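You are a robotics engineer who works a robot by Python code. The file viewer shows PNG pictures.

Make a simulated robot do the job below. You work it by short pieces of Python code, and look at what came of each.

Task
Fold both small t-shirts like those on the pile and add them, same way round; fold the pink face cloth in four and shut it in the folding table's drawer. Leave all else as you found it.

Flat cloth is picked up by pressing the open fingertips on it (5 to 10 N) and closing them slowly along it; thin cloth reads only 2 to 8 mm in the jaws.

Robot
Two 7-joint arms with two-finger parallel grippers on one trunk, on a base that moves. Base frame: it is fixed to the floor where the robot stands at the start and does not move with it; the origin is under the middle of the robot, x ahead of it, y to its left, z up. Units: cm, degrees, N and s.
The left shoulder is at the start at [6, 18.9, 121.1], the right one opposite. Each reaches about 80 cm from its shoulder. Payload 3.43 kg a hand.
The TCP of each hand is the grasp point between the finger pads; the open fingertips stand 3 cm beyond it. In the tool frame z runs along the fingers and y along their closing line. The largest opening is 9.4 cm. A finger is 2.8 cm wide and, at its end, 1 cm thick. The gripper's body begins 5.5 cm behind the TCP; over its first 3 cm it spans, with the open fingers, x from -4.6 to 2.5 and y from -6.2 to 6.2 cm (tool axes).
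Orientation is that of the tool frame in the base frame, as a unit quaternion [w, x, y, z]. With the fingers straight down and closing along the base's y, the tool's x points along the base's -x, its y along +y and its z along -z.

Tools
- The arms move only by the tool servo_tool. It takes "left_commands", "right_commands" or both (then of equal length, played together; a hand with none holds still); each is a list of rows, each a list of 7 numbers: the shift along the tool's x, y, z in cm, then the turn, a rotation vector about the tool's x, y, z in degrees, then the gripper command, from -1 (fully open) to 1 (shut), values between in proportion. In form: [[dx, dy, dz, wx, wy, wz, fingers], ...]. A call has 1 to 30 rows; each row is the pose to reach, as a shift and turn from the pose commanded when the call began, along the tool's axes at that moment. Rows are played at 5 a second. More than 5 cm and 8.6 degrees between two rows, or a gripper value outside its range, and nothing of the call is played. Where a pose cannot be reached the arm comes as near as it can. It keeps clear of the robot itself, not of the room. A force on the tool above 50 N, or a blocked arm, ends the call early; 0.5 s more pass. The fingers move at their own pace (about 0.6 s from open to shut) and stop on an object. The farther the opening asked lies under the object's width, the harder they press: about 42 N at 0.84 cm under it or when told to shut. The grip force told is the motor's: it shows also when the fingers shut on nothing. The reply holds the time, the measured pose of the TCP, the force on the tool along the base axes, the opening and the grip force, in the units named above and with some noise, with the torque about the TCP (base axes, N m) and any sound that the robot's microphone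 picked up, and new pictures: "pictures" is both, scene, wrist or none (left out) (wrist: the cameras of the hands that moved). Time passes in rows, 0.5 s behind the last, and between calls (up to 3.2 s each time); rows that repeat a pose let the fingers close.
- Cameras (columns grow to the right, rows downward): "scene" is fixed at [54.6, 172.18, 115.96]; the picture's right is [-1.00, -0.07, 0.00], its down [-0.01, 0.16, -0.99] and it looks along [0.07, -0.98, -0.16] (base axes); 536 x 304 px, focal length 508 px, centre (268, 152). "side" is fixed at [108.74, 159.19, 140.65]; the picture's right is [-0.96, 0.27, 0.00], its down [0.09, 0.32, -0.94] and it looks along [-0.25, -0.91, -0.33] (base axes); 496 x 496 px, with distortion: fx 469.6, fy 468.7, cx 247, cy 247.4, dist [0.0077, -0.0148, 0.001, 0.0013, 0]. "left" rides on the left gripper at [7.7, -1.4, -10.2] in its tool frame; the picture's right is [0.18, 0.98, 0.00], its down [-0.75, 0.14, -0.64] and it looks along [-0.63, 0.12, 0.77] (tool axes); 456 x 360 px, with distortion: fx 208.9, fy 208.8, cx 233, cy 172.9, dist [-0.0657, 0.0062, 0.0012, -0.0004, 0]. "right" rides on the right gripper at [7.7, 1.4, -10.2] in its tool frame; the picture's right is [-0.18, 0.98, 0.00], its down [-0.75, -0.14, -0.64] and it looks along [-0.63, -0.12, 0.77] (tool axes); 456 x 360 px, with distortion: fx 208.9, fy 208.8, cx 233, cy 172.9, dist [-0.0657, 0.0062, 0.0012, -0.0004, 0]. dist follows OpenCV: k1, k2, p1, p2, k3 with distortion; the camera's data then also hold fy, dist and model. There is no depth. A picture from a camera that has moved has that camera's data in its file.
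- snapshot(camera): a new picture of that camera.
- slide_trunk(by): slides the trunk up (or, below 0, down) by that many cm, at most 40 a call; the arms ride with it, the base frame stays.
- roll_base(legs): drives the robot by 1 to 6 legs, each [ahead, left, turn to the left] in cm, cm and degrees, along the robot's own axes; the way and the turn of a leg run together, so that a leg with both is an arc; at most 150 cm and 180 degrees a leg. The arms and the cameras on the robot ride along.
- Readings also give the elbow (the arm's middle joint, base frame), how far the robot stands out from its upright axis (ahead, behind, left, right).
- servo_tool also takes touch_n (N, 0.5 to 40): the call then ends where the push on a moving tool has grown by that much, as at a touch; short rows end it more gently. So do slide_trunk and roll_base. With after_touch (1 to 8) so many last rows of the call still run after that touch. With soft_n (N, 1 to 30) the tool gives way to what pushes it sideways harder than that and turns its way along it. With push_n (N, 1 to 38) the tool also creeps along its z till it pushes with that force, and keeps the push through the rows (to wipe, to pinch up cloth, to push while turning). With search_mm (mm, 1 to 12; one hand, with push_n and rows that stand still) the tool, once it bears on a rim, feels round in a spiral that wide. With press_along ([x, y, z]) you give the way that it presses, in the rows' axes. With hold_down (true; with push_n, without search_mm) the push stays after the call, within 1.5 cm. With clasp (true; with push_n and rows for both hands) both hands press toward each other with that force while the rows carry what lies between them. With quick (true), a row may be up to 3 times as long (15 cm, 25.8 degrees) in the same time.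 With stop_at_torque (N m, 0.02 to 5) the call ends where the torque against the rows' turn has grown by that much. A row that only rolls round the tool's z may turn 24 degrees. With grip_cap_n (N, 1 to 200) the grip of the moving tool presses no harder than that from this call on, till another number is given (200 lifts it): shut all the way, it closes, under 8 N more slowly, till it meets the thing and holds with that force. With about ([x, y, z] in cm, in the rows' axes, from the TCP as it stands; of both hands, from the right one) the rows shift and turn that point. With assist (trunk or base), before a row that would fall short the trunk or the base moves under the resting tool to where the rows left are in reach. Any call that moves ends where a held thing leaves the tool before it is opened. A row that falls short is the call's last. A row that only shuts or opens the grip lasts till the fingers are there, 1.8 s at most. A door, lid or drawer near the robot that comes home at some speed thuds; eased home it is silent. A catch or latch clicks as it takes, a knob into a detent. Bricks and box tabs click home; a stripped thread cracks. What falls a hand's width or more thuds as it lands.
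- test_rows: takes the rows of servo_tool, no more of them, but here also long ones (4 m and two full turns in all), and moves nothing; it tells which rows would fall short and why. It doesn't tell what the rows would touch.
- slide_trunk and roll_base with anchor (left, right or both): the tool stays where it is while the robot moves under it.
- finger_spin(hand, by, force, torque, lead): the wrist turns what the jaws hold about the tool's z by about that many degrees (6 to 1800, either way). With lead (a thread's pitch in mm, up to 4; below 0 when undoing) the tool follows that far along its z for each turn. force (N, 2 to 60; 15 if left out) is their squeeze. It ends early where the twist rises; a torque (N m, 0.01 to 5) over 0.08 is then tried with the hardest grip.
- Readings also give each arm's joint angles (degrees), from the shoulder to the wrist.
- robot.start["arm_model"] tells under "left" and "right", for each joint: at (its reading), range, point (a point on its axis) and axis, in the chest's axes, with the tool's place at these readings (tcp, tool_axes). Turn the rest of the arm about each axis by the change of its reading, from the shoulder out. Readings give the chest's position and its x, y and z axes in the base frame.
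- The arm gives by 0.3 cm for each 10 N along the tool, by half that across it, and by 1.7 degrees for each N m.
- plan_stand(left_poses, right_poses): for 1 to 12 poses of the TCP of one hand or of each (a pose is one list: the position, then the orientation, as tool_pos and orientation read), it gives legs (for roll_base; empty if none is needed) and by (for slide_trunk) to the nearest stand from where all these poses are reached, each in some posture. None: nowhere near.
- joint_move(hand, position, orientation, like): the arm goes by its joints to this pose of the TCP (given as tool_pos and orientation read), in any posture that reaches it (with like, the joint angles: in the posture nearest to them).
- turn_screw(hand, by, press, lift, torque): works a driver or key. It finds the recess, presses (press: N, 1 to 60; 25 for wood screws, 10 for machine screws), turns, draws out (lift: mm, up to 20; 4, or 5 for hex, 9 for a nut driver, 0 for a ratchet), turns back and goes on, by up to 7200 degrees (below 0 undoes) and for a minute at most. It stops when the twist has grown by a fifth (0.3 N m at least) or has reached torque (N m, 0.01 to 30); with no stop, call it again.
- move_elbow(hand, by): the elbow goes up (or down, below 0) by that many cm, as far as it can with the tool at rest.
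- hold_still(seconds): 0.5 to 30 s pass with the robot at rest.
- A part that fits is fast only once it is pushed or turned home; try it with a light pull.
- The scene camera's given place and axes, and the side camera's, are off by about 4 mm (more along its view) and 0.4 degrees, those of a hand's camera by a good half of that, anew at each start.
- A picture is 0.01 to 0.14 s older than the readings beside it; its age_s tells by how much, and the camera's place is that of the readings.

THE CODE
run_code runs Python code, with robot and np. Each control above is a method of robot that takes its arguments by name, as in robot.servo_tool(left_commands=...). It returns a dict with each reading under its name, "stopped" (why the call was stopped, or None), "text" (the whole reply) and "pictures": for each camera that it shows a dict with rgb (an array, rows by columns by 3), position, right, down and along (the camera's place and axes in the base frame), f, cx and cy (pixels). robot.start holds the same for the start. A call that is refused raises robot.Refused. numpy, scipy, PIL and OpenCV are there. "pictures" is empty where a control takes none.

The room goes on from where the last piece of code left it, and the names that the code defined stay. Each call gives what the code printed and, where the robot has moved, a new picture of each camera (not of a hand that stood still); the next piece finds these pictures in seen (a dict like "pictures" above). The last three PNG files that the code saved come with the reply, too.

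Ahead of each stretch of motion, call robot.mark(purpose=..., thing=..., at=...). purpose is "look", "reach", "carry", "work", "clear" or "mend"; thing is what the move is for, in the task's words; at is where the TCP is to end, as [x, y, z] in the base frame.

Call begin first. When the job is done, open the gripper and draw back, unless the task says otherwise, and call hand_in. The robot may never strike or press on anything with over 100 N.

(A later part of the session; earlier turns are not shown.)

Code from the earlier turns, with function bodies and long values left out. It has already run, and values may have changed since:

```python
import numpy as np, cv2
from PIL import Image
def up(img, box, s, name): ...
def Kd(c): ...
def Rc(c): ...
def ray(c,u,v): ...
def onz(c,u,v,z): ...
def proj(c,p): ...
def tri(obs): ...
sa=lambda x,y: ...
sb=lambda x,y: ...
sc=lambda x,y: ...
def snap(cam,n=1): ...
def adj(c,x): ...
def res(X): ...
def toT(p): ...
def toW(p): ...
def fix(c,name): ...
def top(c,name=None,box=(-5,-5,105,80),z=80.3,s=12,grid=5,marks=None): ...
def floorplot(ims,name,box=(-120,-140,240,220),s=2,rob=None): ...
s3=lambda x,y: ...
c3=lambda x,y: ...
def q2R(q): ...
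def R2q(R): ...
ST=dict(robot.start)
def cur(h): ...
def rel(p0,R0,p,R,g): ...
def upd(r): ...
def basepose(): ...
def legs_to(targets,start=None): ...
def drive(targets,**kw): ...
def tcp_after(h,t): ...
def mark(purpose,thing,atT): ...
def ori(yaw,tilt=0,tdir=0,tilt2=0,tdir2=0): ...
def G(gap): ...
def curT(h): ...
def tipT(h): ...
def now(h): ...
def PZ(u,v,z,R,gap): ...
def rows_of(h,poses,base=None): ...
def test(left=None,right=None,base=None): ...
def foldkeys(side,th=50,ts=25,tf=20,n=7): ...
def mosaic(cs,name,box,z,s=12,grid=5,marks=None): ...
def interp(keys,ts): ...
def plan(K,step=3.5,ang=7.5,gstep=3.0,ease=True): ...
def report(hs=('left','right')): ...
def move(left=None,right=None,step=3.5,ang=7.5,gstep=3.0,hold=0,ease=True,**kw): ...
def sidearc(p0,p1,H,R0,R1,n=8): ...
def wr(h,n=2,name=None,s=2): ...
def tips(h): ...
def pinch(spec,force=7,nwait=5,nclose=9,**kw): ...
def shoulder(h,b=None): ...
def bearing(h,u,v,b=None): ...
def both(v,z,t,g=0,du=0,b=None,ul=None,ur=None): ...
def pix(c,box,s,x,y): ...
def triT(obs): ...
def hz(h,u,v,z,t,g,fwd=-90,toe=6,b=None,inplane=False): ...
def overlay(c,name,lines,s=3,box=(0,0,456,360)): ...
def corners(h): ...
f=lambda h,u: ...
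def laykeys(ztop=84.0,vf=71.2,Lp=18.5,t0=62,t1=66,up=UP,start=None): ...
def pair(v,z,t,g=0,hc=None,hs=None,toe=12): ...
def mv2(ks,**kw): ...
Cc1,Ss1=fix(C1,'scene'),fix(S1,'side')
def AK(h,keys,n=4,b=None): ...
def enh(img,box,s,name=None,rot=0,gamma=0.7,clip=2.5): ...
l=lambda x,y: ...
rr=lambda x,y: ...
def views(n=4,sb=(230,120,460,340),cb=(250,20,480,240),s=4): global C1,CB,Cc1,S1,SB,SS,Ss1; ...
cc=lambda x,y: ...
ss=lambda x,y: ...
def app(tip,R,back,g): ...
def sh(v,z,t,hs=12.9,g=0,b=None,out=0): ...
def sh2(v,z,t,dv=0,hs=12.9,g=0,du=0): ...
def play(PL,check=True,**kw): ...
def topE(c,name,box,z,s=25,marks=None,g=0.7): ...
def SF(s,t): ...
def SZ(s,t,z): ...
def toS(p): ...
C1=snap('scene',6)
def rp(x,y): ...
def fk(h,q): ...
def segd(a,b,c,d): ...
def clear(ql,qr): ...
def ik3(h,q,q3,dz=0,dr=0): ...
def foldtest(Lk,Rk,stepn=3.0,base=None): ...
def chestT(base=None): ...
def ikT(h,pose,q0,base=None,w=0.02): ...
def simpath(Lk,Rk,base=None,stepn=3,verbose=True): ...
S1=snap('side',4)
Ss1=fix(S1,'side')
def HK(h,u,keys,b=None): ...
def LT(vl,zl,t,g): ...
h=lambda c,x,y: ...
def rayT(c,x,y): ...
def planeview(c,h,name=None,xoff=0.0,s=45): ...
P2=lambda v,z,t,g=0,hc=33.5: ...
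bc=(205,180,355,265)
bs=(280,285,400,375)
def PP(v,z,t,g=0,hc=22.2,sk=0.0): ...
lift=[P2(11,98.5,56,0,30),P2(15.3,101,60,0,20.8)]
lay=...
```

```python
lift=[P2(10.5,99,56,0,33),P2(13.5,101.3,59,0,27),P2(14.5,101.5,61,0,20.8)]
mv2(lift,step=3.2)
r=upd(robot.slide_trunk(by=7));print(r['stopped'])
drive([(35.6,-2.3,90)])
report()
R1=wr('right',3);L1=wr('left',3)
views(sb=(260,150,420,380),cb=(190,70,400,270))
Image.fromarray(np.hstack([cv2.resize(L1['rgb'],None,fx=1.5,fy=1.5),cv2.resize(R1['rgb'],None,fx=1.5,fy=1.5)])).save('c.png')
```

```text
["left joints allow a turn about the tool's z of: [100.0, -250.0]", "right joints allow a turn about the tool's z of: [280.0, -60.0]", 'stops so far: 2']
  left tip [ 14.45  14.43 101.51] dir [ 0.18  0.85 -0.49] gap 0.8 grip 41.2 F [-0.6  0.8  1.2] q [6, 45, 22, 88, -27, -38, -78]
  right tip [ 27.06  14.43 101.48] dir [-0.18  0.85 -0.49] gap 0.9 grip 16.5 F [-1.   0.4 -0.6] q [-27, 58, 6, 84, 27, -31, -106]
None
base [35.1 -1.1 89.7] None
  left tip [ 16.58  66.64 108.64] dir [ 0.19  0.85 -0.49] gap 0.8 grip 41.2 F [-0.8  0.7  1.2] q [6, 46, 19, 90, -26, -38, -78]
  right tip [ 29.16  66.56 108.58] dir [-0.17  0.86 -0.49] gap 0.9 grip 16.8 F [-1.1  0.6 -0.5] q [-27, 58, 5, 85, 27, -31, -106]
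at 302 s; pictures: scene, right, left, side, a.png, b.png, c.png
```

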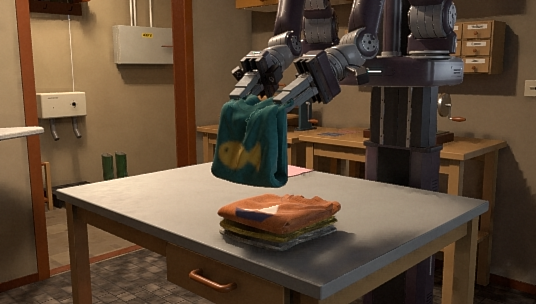

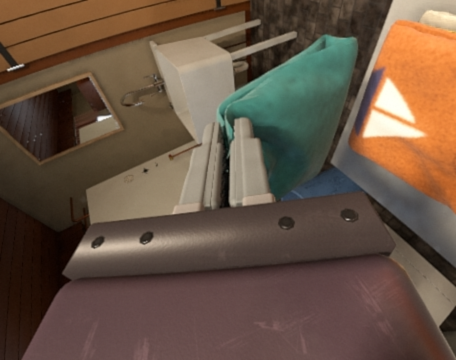

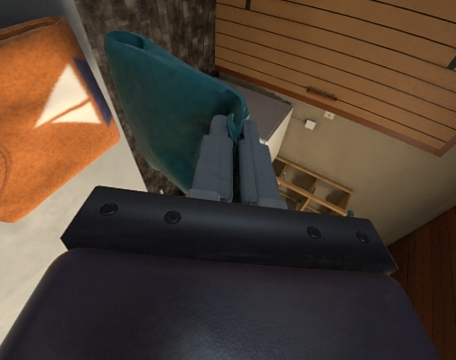

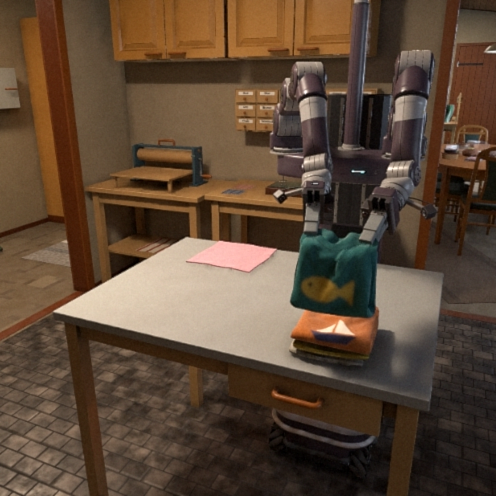

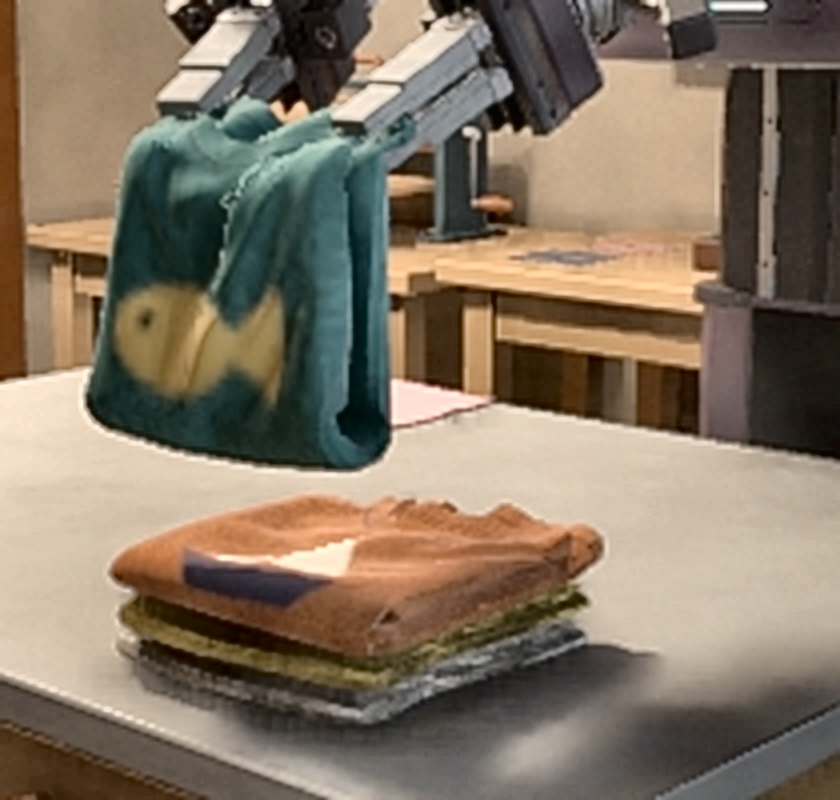

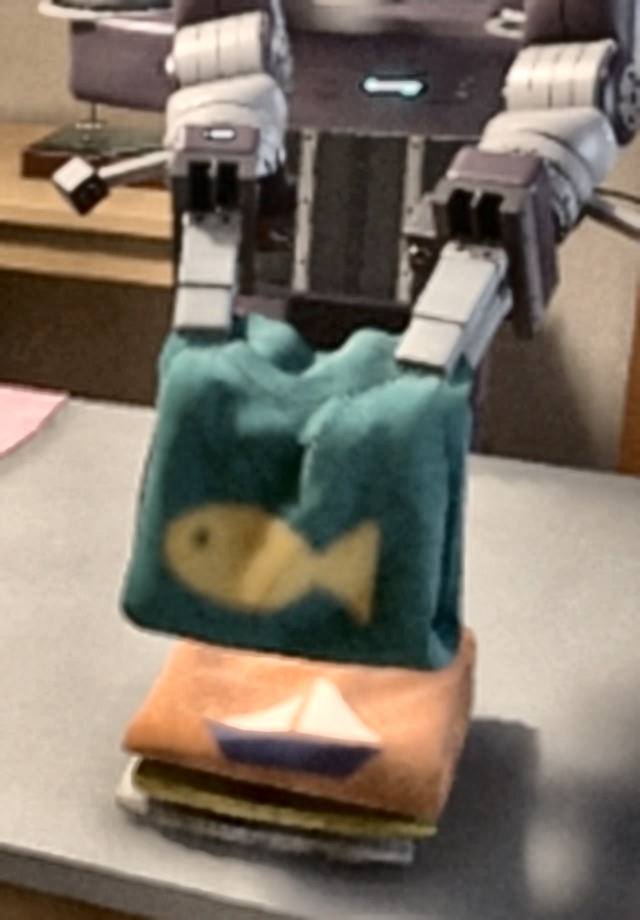

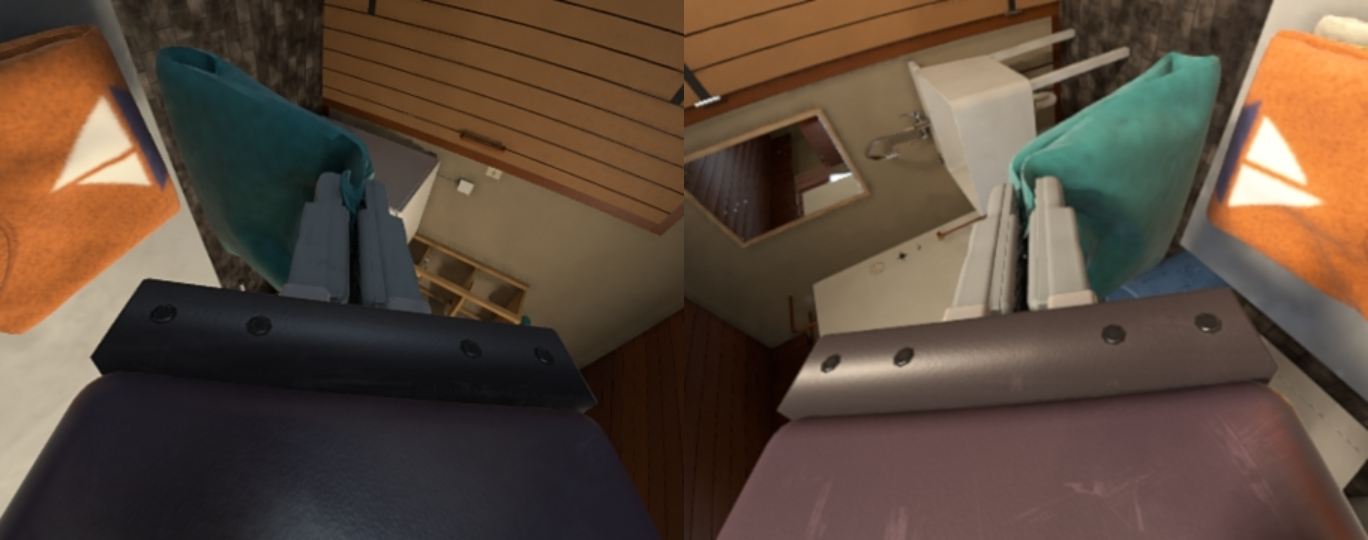

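```python
print('bottom +u',triT([cc(92,415),ss(126,615)]))
print('bottom -u',triT([cc(360,468),ss(445,667)]))
print('eye',triT([cc(145,318),ss(202,537)]))
w=lambda c,x,y:(c,(x+.5)/1.5-.5,(y+.5)/1.5-.5)
print('sail tip (wrists)',triT([w(L1,52,190),w(R1,1321-684,205)]))
print('L corner (left+side)',triT([w(L1,163,52),ss(445,667)]))
print('R corner (right+side)',triT([w(R1,1205-684,58),ss(126,615)]))
```

```text
bottom +u (array([30.6, 70.9, 94.4]), np.float64(0.4))
bottom -u (array([13.5, 69.3, 94. ]), np.float64(0.1))
eye (array([26.5, 70.9, 99.8]), np.float64(0.1))
sail tip (wrists) (array([22. , 61.2, 85.9]), np.float64(0.7))
L corner (left+side) (array([13.3, 69.1, 93.8]), np.float64(2.2))
R corner (right+side) (array([31.5, 69.7, 93.7]), np.float64(5.5))
at 302 s; pictures: none, as the robot has not moved
```

```python
lay=[PP(64.9,106,61,0,22.7,.1),PP(64.5,102.5,62,0,22.7,.1),PP(62.5,100.7,63,0,22.8,.1),PP(58.3,97.7,65,0,23.0,.2),PP(54.3,93.3,66,0,23.2,.3),PP(52.3,89.6,67,0,23.3,.3)]
print(np.round(simpath([k_[0] for k_ in lay],[k_[1] for k_ in lay],stepn=4,verbose=False),1))
mv2(lay,step=2.0)
R1=wr('right',3);L1=wr('left',3)
views(sb=(270,240,410,380),cb=(200,140,380,270),s=6)
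Image.fromarray(np.hstack([cv2.resize(L1['rgb'],None,fx=1.5,fy=1.5),cv2.resize(R1['rgb'],None,fx=1.5,fy=1.5)])).save('c.png')
```

```text
[13.7 13.7 13.7 13.7 13.7 13.7 13.8 13.8]
["left joints allow a turn about the tool's z of: [80.0, -260.0]", "right joints allow a turn about the tool's z of: [260.0, -80.0]", 'stops so far: 2']
  left tip [17.03 52.03 89.51] dir [ 0.19  0.9  -0.4 ] gap 0.8 grip 41.3 F [-0.8  0.7  1.4] q [9, 70, 39, 84, -19, -79, -95]
  right tip [29.53 52.65 89.58] dir [-0.19  0.9  -0.39] gap 0.9 grip 16.4 F [-0.7  0.2 -0.2] q [-38, 78, 21, 82, 25, -68, -89]
at 305 s; pictures: scene, right, left, side, a.png, b.png, c.png
```

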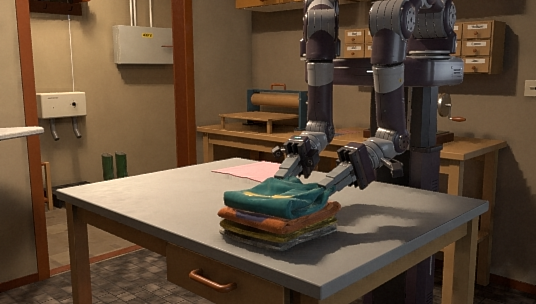

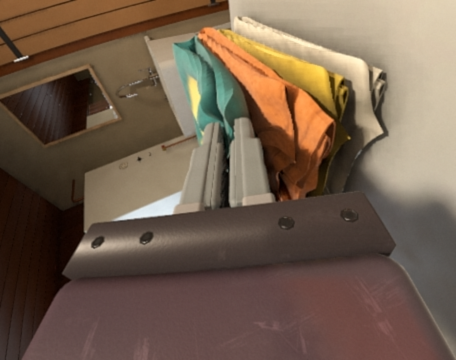

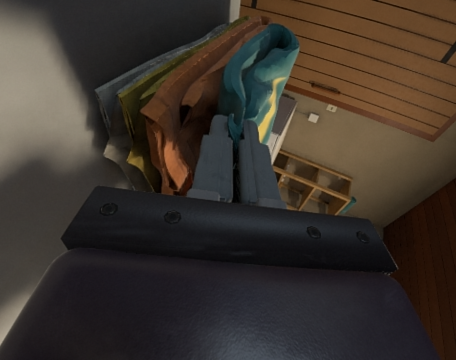

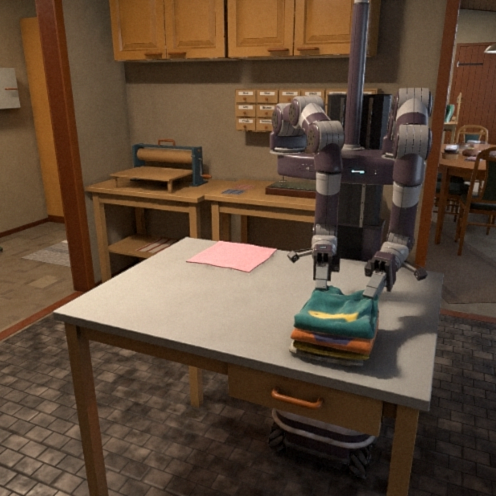

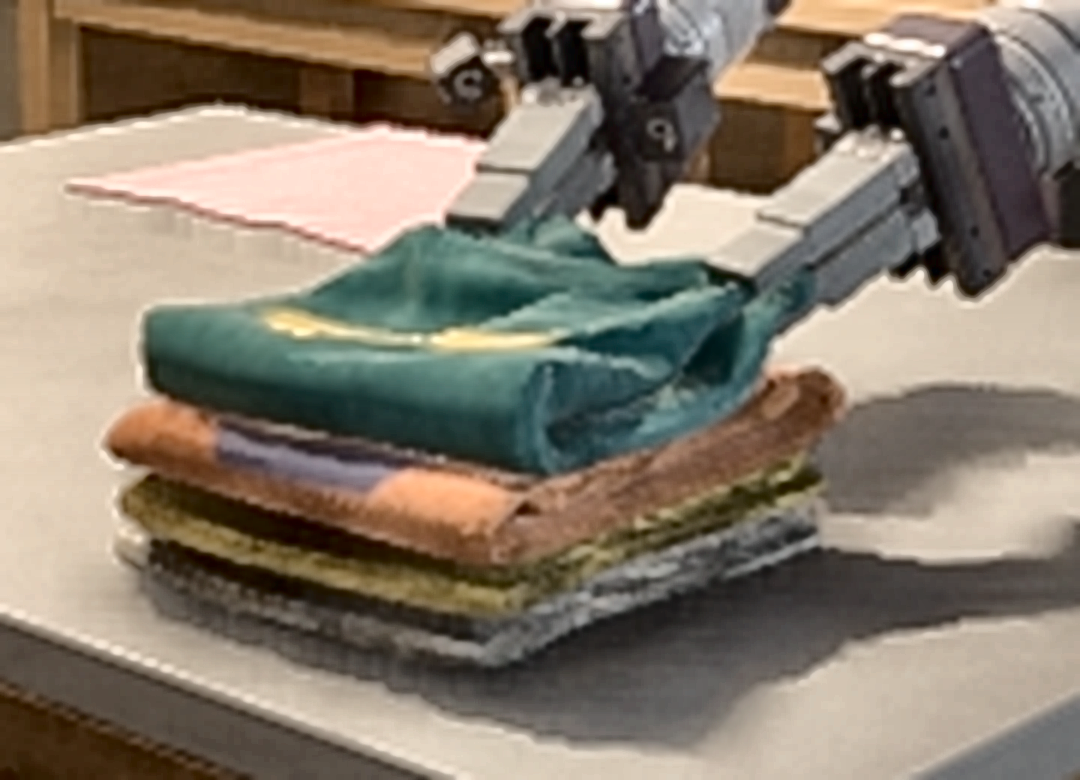

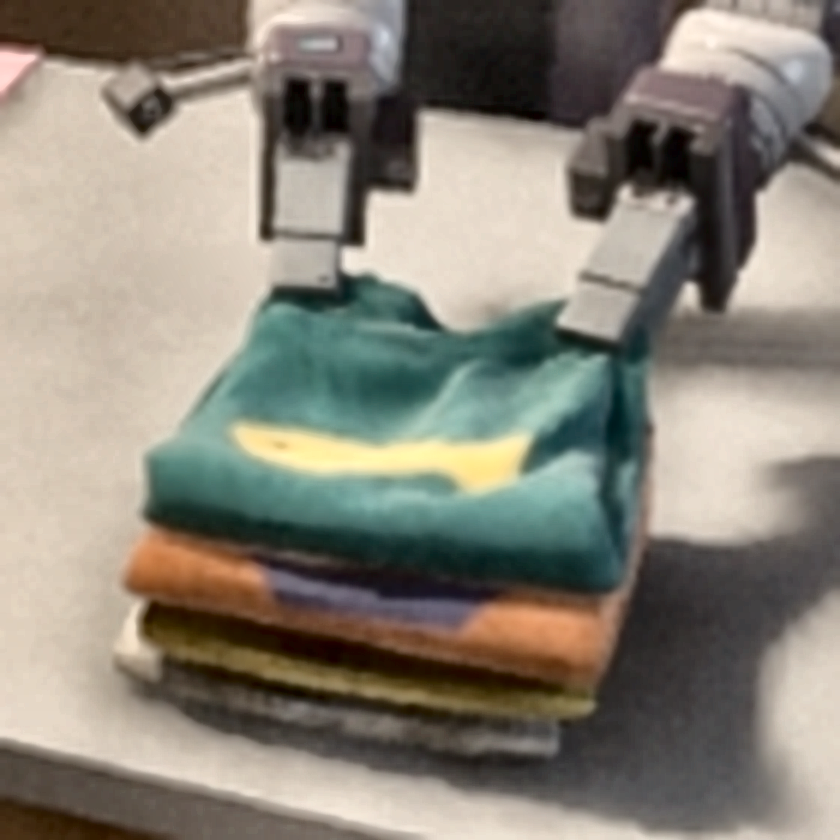

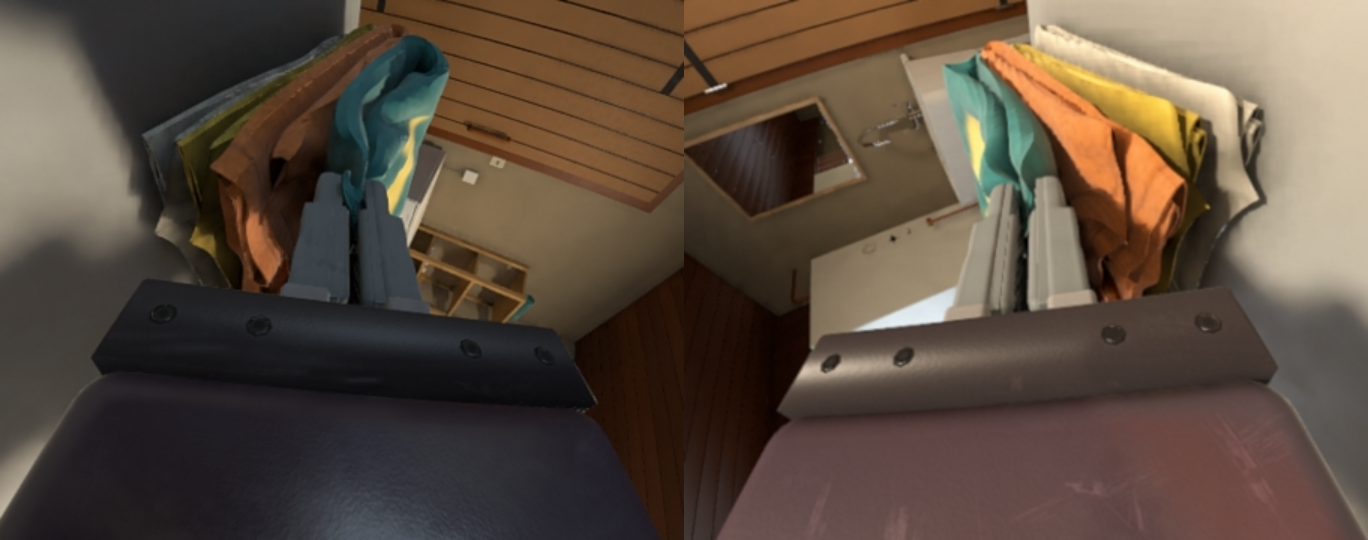

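```python
def LP(vl,zl,t,g,hc=23.3,sk=.3):
    a=np.radians(t);return PP(vl+max(g,0.85)/2*np.cos(a),zl+max(g,0.85)/2*np.sin(a),t,g,hc,sk)
mv2([LP(51.5,88.3,68,0)],step=1.5)
mark('clear','teal t-shirt on the pile',[29.6,42,92])
mv2([LP(51.5,88.3,68,1.6),LP(51.4,88.3,68,3.4),LP(49,88.3,68,3.6),LP(45.5,88.6,66,3.6),LP(42,90.5,58,3.6)],step=2.0,gstep=1.2)
R1=wr('right',3);L1=wr('left',3)
views(sb=(270,240,410,380),cb=(200,140,380,270),s=6)
Image.fromarray(np.hstack([cv2.resize(L1['rgb'],None,fx=1.5,fy=1.5),cv2.resize(R1['rgb'],None,fx=1.5,fy=1.5)])).save('c.png')
```

```text
["left joints allow a turn about the tool's z of: [80.0, -260.0]", "right joints allow a turn about the tool's z of: [260.0, -80.0]", 'stops so far: 2']
  left tip [16.97 51.33 88.71] dir [ 0.19  0.91 -0.37] gap 0.8 grip 40.5 F [-0.7  1.   1.6] q [9, 72, 40, 82, -20, -82, -95]
  right tip [29.69 51.98 88.64] dir [-0.19  0.91 -0.38] gap 0.9 grip 16.6 F [-1.   0.2 -0.1] q [-38, 81, 22, 80, 26, -70, -89]
["left joints allow a turn about the tool's z of: [70.0, -270.0]", "right joints allow a turn about the tool's z of: [260.0, -90.0]", 'stops so far: 2']
  left tip [16.99 42.67 92.05] dir [ 0.18  0.83 -0.53] gap 3.52 grip 0.1 F [-0.6  0.6  1.4] q [12, 57, 48, 102, -20, -83, -101]
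  right tip [29.6  43.24 92.04] dir [-0.18  0.83 -0.53] gap 3.49 grip 0.2 F [-1.   0.2 -0.3] q [-47, 64, 28, 100, 31, -69, -82]
at 308 s; pictures: scene, right, left, side, a.png, b.png, c.png
```

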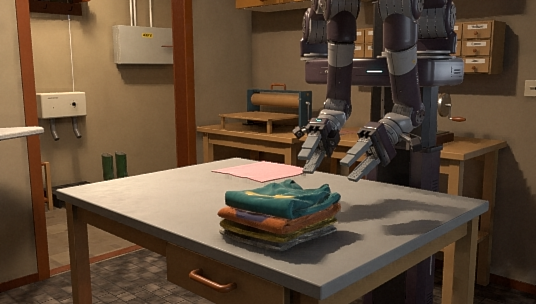

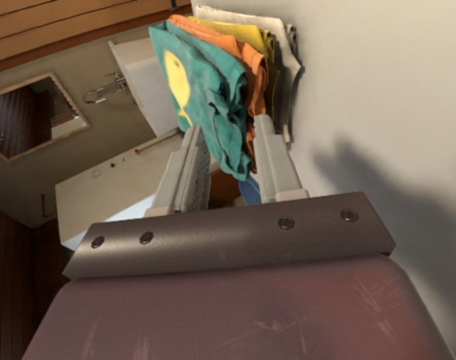

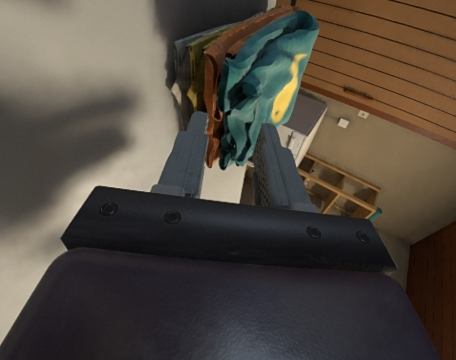

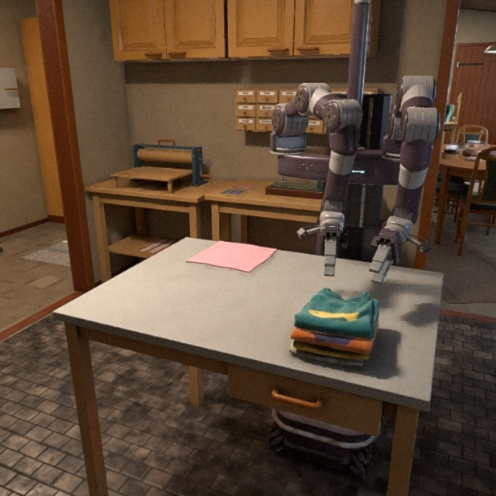

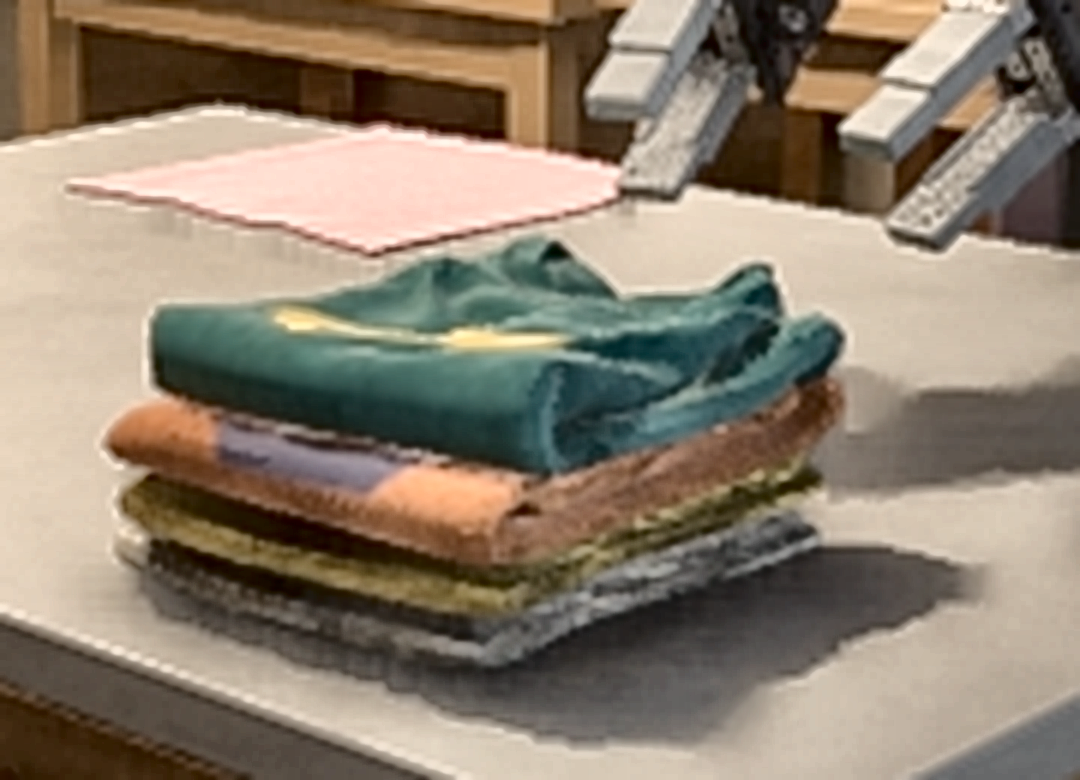

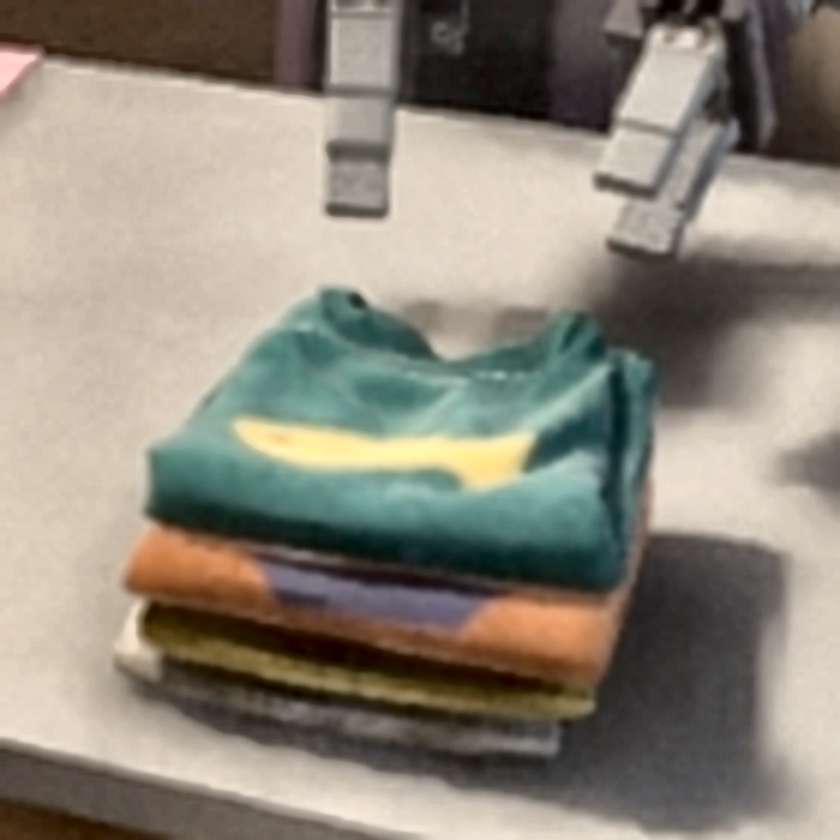

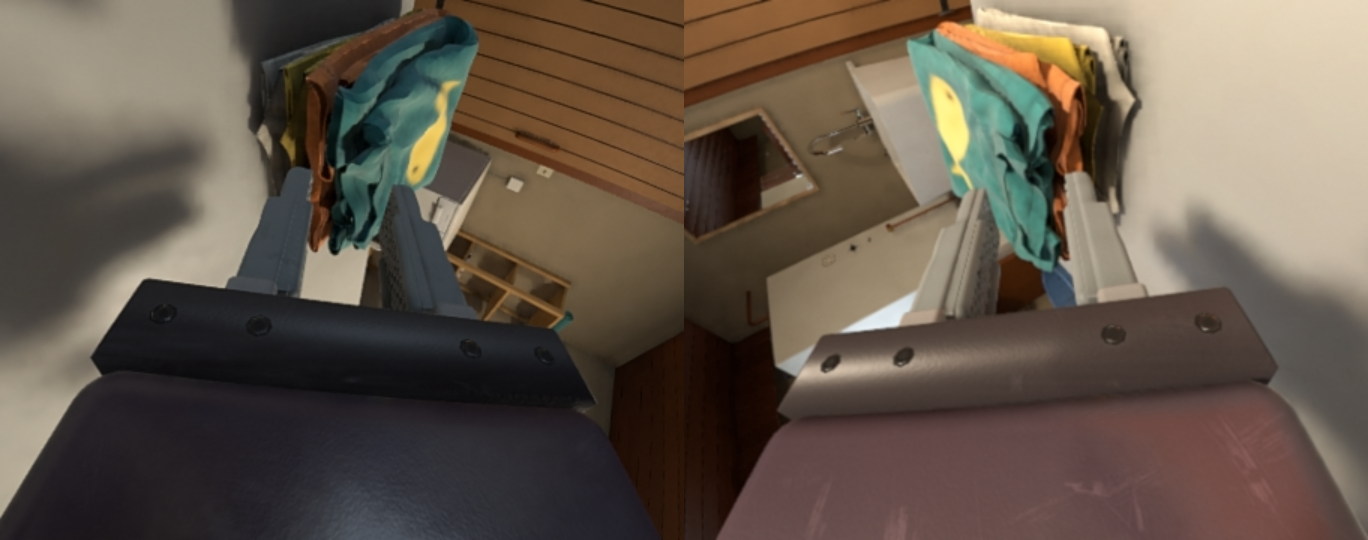

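```python
for nm,a,b_ in (('fold top +u',(155,312),(150,452)),('fold bot +u',(157,385),(148,515)),('fold top -u',(548,368),(605,500)),('fold bot -u',(548,470),(612,588)),('tuft +u',(545,238),(340,290)),('tuft -u',(760,266),(572,312)),('hem -u',(838,335),(652,368)),('eye',(305,320),(278,442)),('orange +u',(108,445),(124,582)),('tail',(560,342),(532,436))):
    print(nm,triT([cc(*a),ss(*b_)]))
mosaic([Ss1],'c.png',(5,42,40,78),89,s=20,grid=2)
```

```text
fold top +u (array([30.8, 67.3, 89.8]), np.float64(0.2))
fold bot +u (array([30.8, 67.3, 87.1]), np.float64(0.1))
fold top -u (array([13.9, 65.5, 90.4]), np.float64(0.2))
fold bot -u (array([13.3, 66.3, 87.3]), np.float64(0.1))
tuft +u (array([27.8, 49.7, 89.9]), np.float64(0.1))
tuft -u (array([18. , 48.8, 90.2]), np.float64(0.0))
hem -u (array([14.6, 48.6, 88.2]), np.float64(0.1))
eye (array([26.6, 64. , 89.5]), np.float64(0.0))
orange +u (array([31. , 69.6, 85.3]), np.float64(0.0))
tail (array([17.5, 60.6, 89.9]), np.float64(0.8))
at 308 s; pictures: c.png
```

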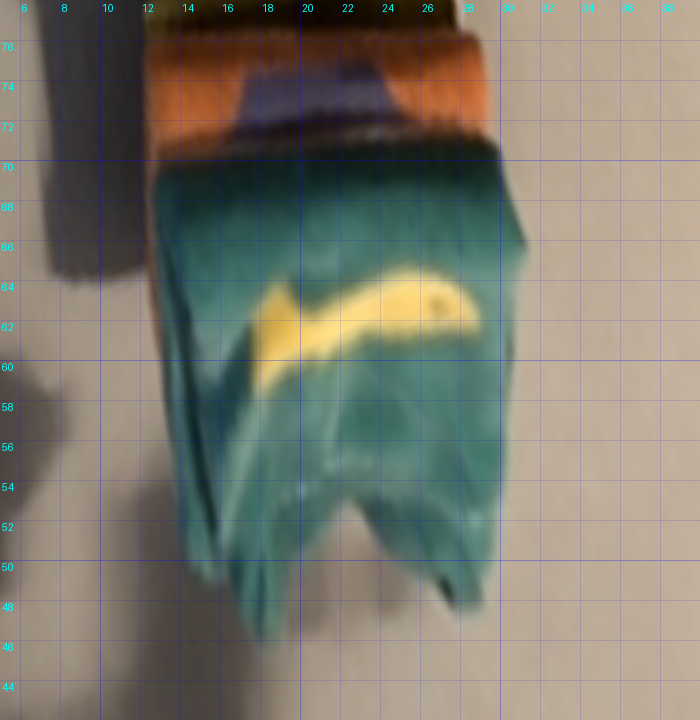

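```python
C1=snap('scene',5);S1=snap('side',5);Cc1,Ss1=fix(C1,'scene'),fix(S1,'side')
enh(C1['rgb'],(180,90,536,304),3,'a.png',gamma=0.6,clip=3);enh(S1['rgb'],(70,130,330,330),4,'b.png',gamma=0.6,clip=3)
```

```text
at 308 s; pictures: a.png, b.png
```

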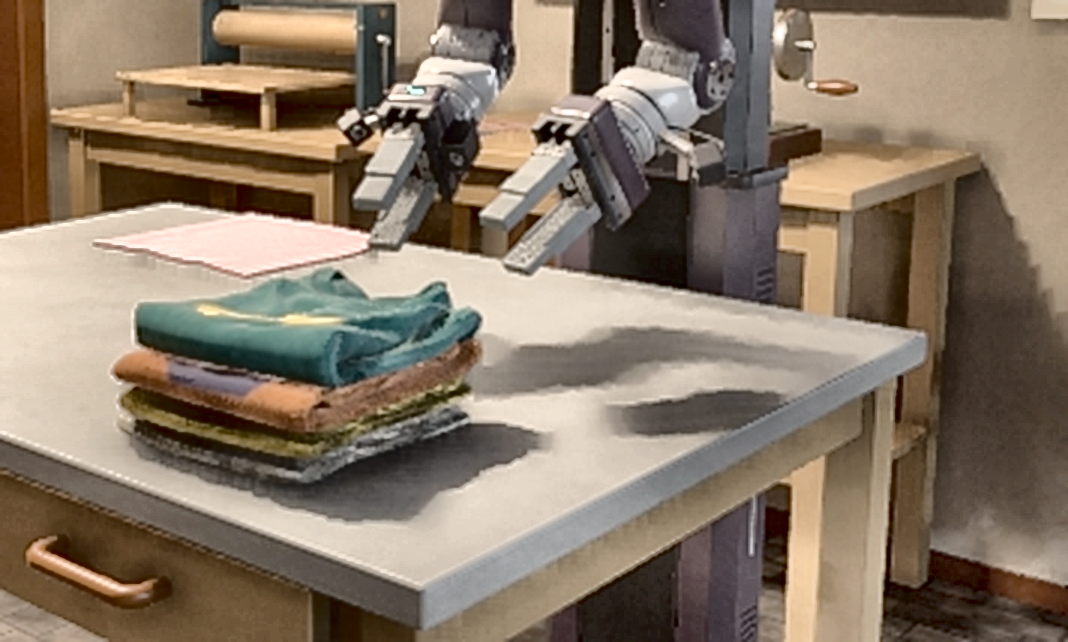

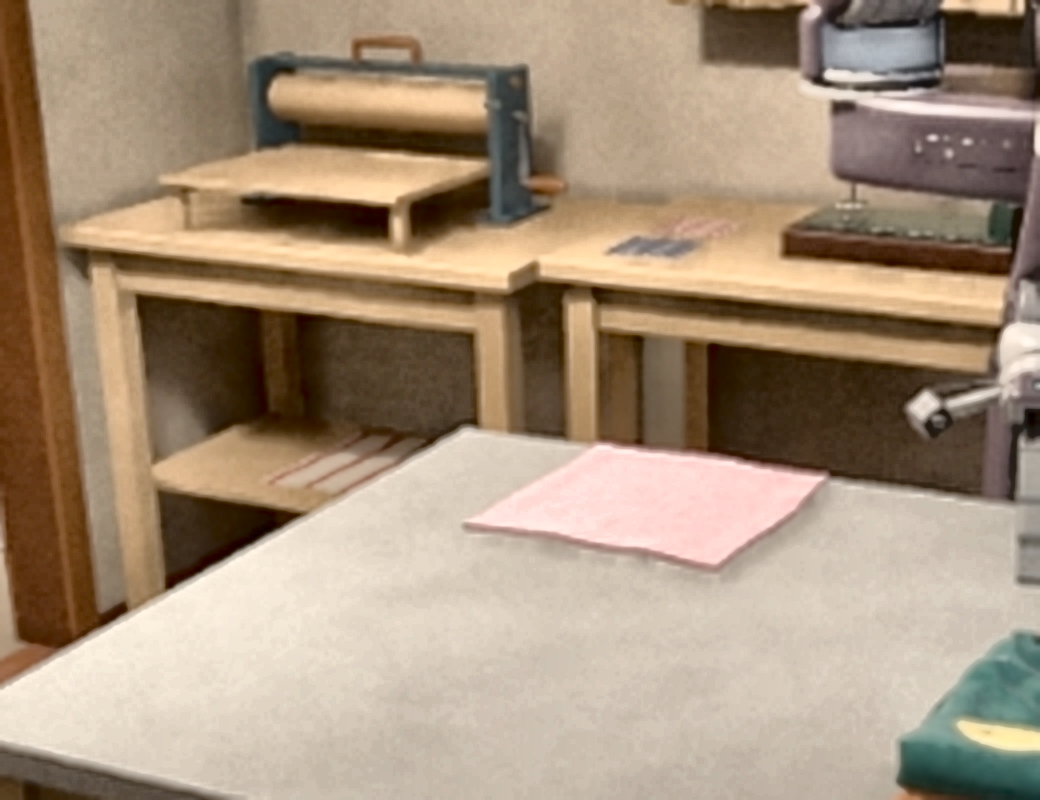

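```python
bc=(180,90,536,304);bs=(70,130,330,330)
for nm,a,b_ in (('bench1 far corner',(52,113),(62,230)),('bench1 near corner',(333,150),(508,277)),('bench2 far corner',(362,148),(540,260)),('pink far +u',(95,243),(467,524)),('pink far -u',(245,275),(718,567)),('pink near +u',(250,213),(600,444)),('table corner',(165,203),(465,428))):
    print(nm,triT([pix(Cc1,bc,3,*a),pix(Ss1,bs,4,*b_)]))
p,_=triT([pix(Cc1,bc,3,333,150),pix(Ss1,bs,4,508,277)])
print('bench2 near end',toT(onz(*pix(Cc1,bc,3,853,195),p[2])).round(1), toT(onz(*pix(Ss1,bs,4,1000,308),p[2])).round(1))
top(Ss1,'a.png',(52,-5,92,33),80.4,s=22,grid=2);None
```

```text
bench1 far corner (array([223.3, -78.6,  75.6]), np.float64(0.1))
bench1 near corner (array([138.8, -78.5,  75.3]), np.float64(0.1))
bench2 far corner (array([138. , -86.6,  75.6]), np.float64(1.3))
pink far +u (array([84.2, 26.3, 80.8]), np.float64(0.3))
pink far -u (array([59.6, 26.8, 80.8]), np.float64(0.2))
pink near +u (array([83.2,  1.6, 80.9]), np.float64(0.0))
table corner (array([98.9,  1.6, 80.5]), np.float64(0.4))
bench2 near end [ 45.8 -94.6  75.3] [ 66.3 -89.2  75.3]
at 308 s; pictures: a.png
```

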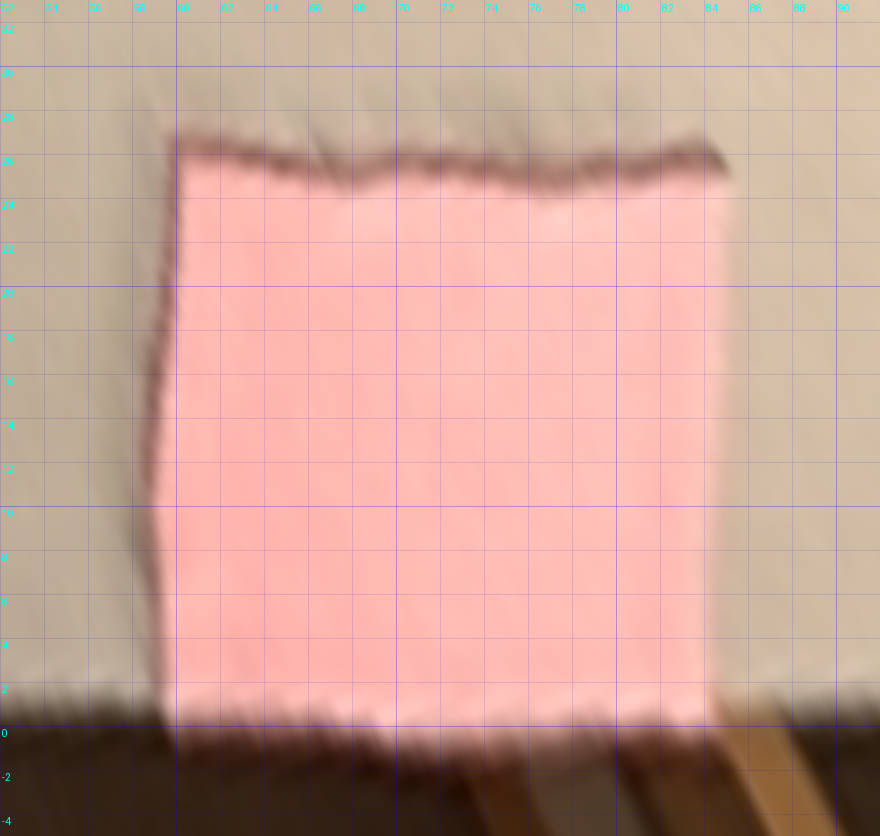

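```python
mark('reach','pink face cloth, far corners',[82.2,25,87])
drive([(71.8,-34.6,90)])
r=upd(robot.slide_trunk(by=-7));print(r['stopped']);report()
pl,pr_=now('left')[0],now('right')[0]
def VK(h,keys,b=None): return AK(h,[(u,v,z,0 if h=='left' else 180,t,g) for u,v,z,t,g in keys],n=2,b=b)
Lk=VK('left',[(pl[0]+3,pl[1]+5,88,42,3.2),(60,20,87.5,15,3.0),(62,24.6,85,0,3.0)])
Rk=VK('right',[(pr_[0]+6,pr_[1]+5,88,42,3.2),(79,20,87.5,15,3.0),(82.2,24.6,85,0,3.0)])
print(np.round(simpath(Lk,Rk,stepn=4,verbose=False),1))
move(left=Lk,right=Rk,step=4)
R1=wr('right',3,'c.png',2);L1=wr('left',3,'b.png',2)
mosaic([L1,R1],'a.png',(54,-3,90,33),80.4,s=18,grid=2)
```

```text
base [ 72.4 -35.   90.1] None
None
  left tip [54.13  8.75 85.07] dir [ 0.18  0.83 -0.53] gap 3.52 grip 0.1 F [-0.5  0.5  1.3] q [11, 58, 48, 101, -20, -84, -100]
  right tip [66.67  9.38 85.13] dir [-0.19  0.83 -0.53] gap 3.49 grip 0.0 F [-1.   0.2 -0.1] q [-47, 65, 29, 98, 31, -69, -82]
[14.1 14.9 15.8 16.7 17.4 18.2 18.9 19.5 20.  20.2]
["left joints allow a turn about the tool's z of: [90.0, -250.0]", "right joints allow a turn about the tool's z of: [250.0, -90.0]", 'stops so far: 2']
  left tip [61.98 24.67 84.97] dir [-0. -0. -1.] gap 2.94 grip 0.1 F [ 0.3 -0.1  0.1] q [-9, 80, 0, 52, 0, 47, -81]
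  right tip [82.15 24.65 84.92] dir [ 0.  0. -1.] gap 3.2 grip 0.1 F [-0.3 -0.3  0.2] q [-10, 82, -4, 55, 0, 47, -80]
at 316 s; pictures: scene, right, left, side, c.png, b.png, a.png
```

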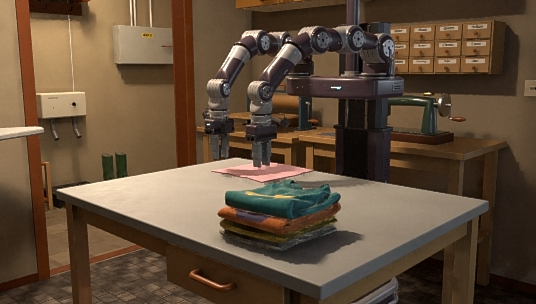

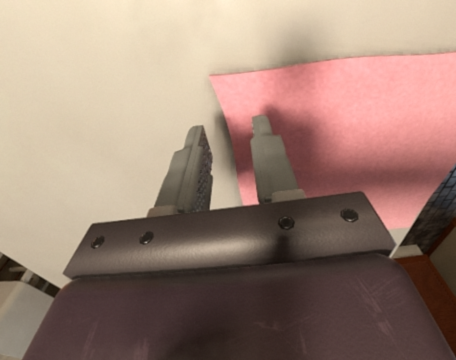

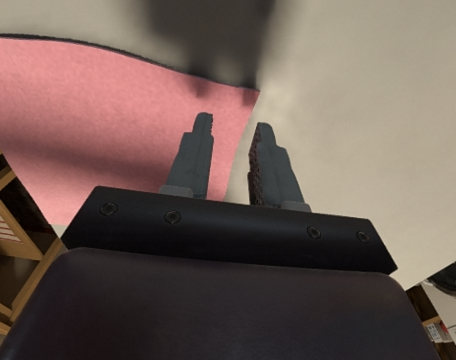

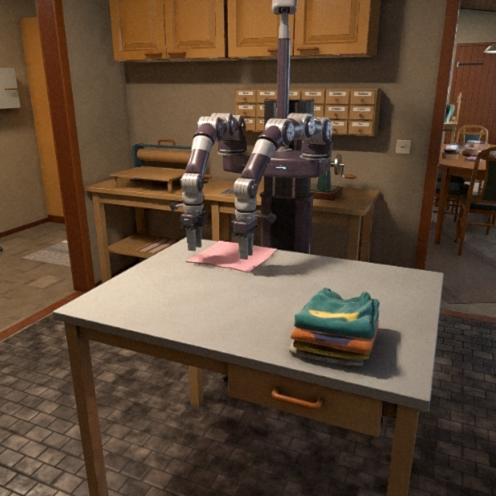

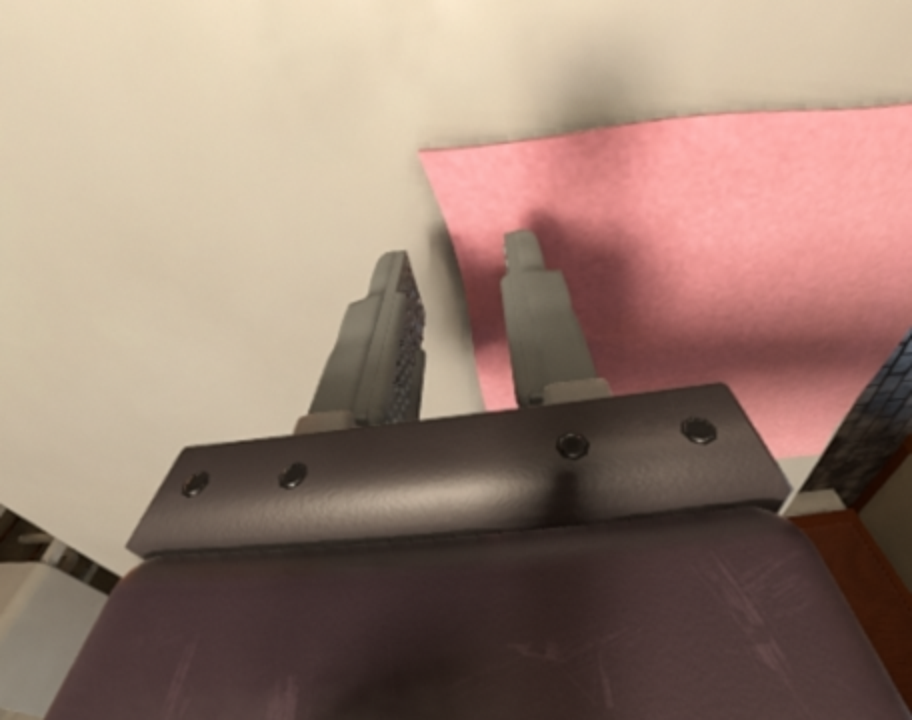

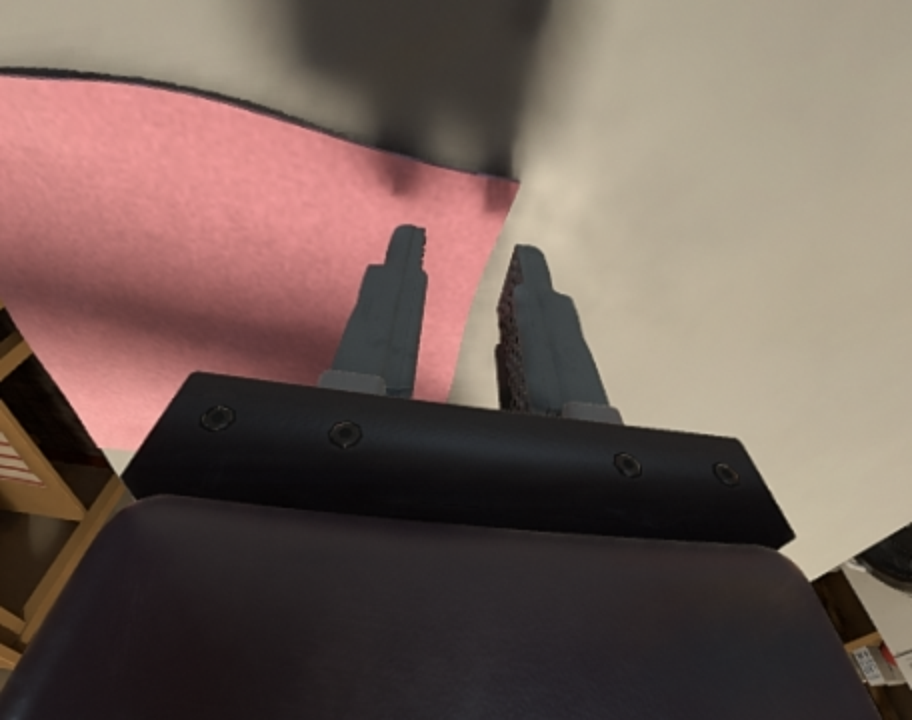

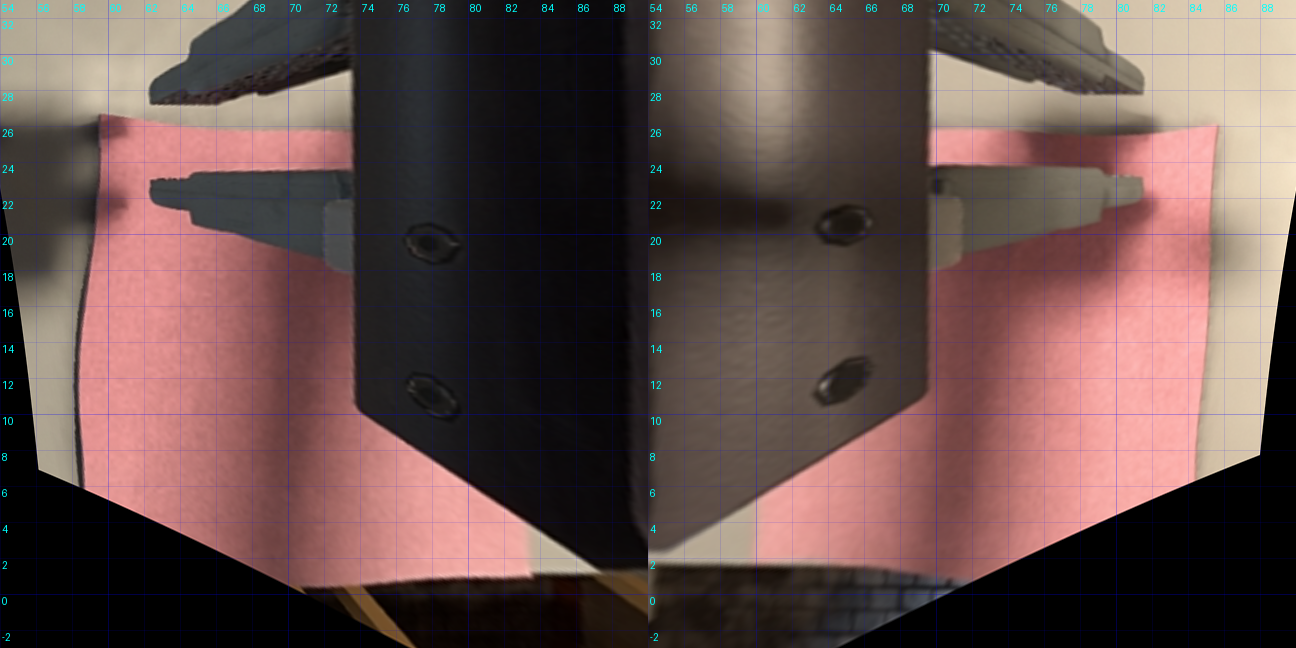

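```python
def foldkeys(u0,u1,v0,v1,z1,H,t1,n=8):
    out=[]
    for a in np.linspace(0,1,n+1)[1:]:
        w=(1-np.cos(a*np.pi))/2;out.append((u0+(u1-u0)*w,v0+(v1-v0)*w,80.2+(z1-80.2)*w+H*np.sin(a*np.pi),t1*a,0))
    return out
Lk=VK('left',foldkeys(61.6,61.0,23.1,4.3,82.0,6.5,36));Rk=VK('right',foldkeys(83.4,82.4,22.6,4.2,81.8,6.5,36))
print(foldtest([now('left')]+Lk,[now('right')]+Rk))
simpath(Lk,Rk,stepn=5)
```

```text
every row is in reach
[ -9.  77.   4.  58.   0.  39. -81.] 0.0 [-10.  79.  -1.  62.  -0.  38. -80.] 0.0 21.0
[ -9.  66.  11.  74.   0.  22. -81.] 0.0 [ -9.  68.   6.  78.  -0.  21. -80.] 0.0 21.9
[ -9.  53.  18.  90.   1.   5. -82.] 0.0 [-11.  56.  12.  94.  -1.   4. -78.] 0.0 21.9
[-10.  45.  25. 103.  -1. -12. -79.] 0.0 [-12.  48.  19. 107.   1. -13. -79.] 0.0 22.0
[-11.  42.  33. 111.  -0. -31. -78.] 0.0 [-14.  46.  27. 114.   1. -32. -77.] 0.0 22.0
[-12.  46.  42. 111.  -0. -51. -78.] 0.0 [-16.  51.  35. 114.   1. -53. -75.] 0.0 22.2
[-12.  51.  46. 107.  -0. -60. -78.] 0.0 [-16.  56.  38. 111.   1. -61. -75.] 0.0 22.2
at 316 s; pictures: scene, side
```

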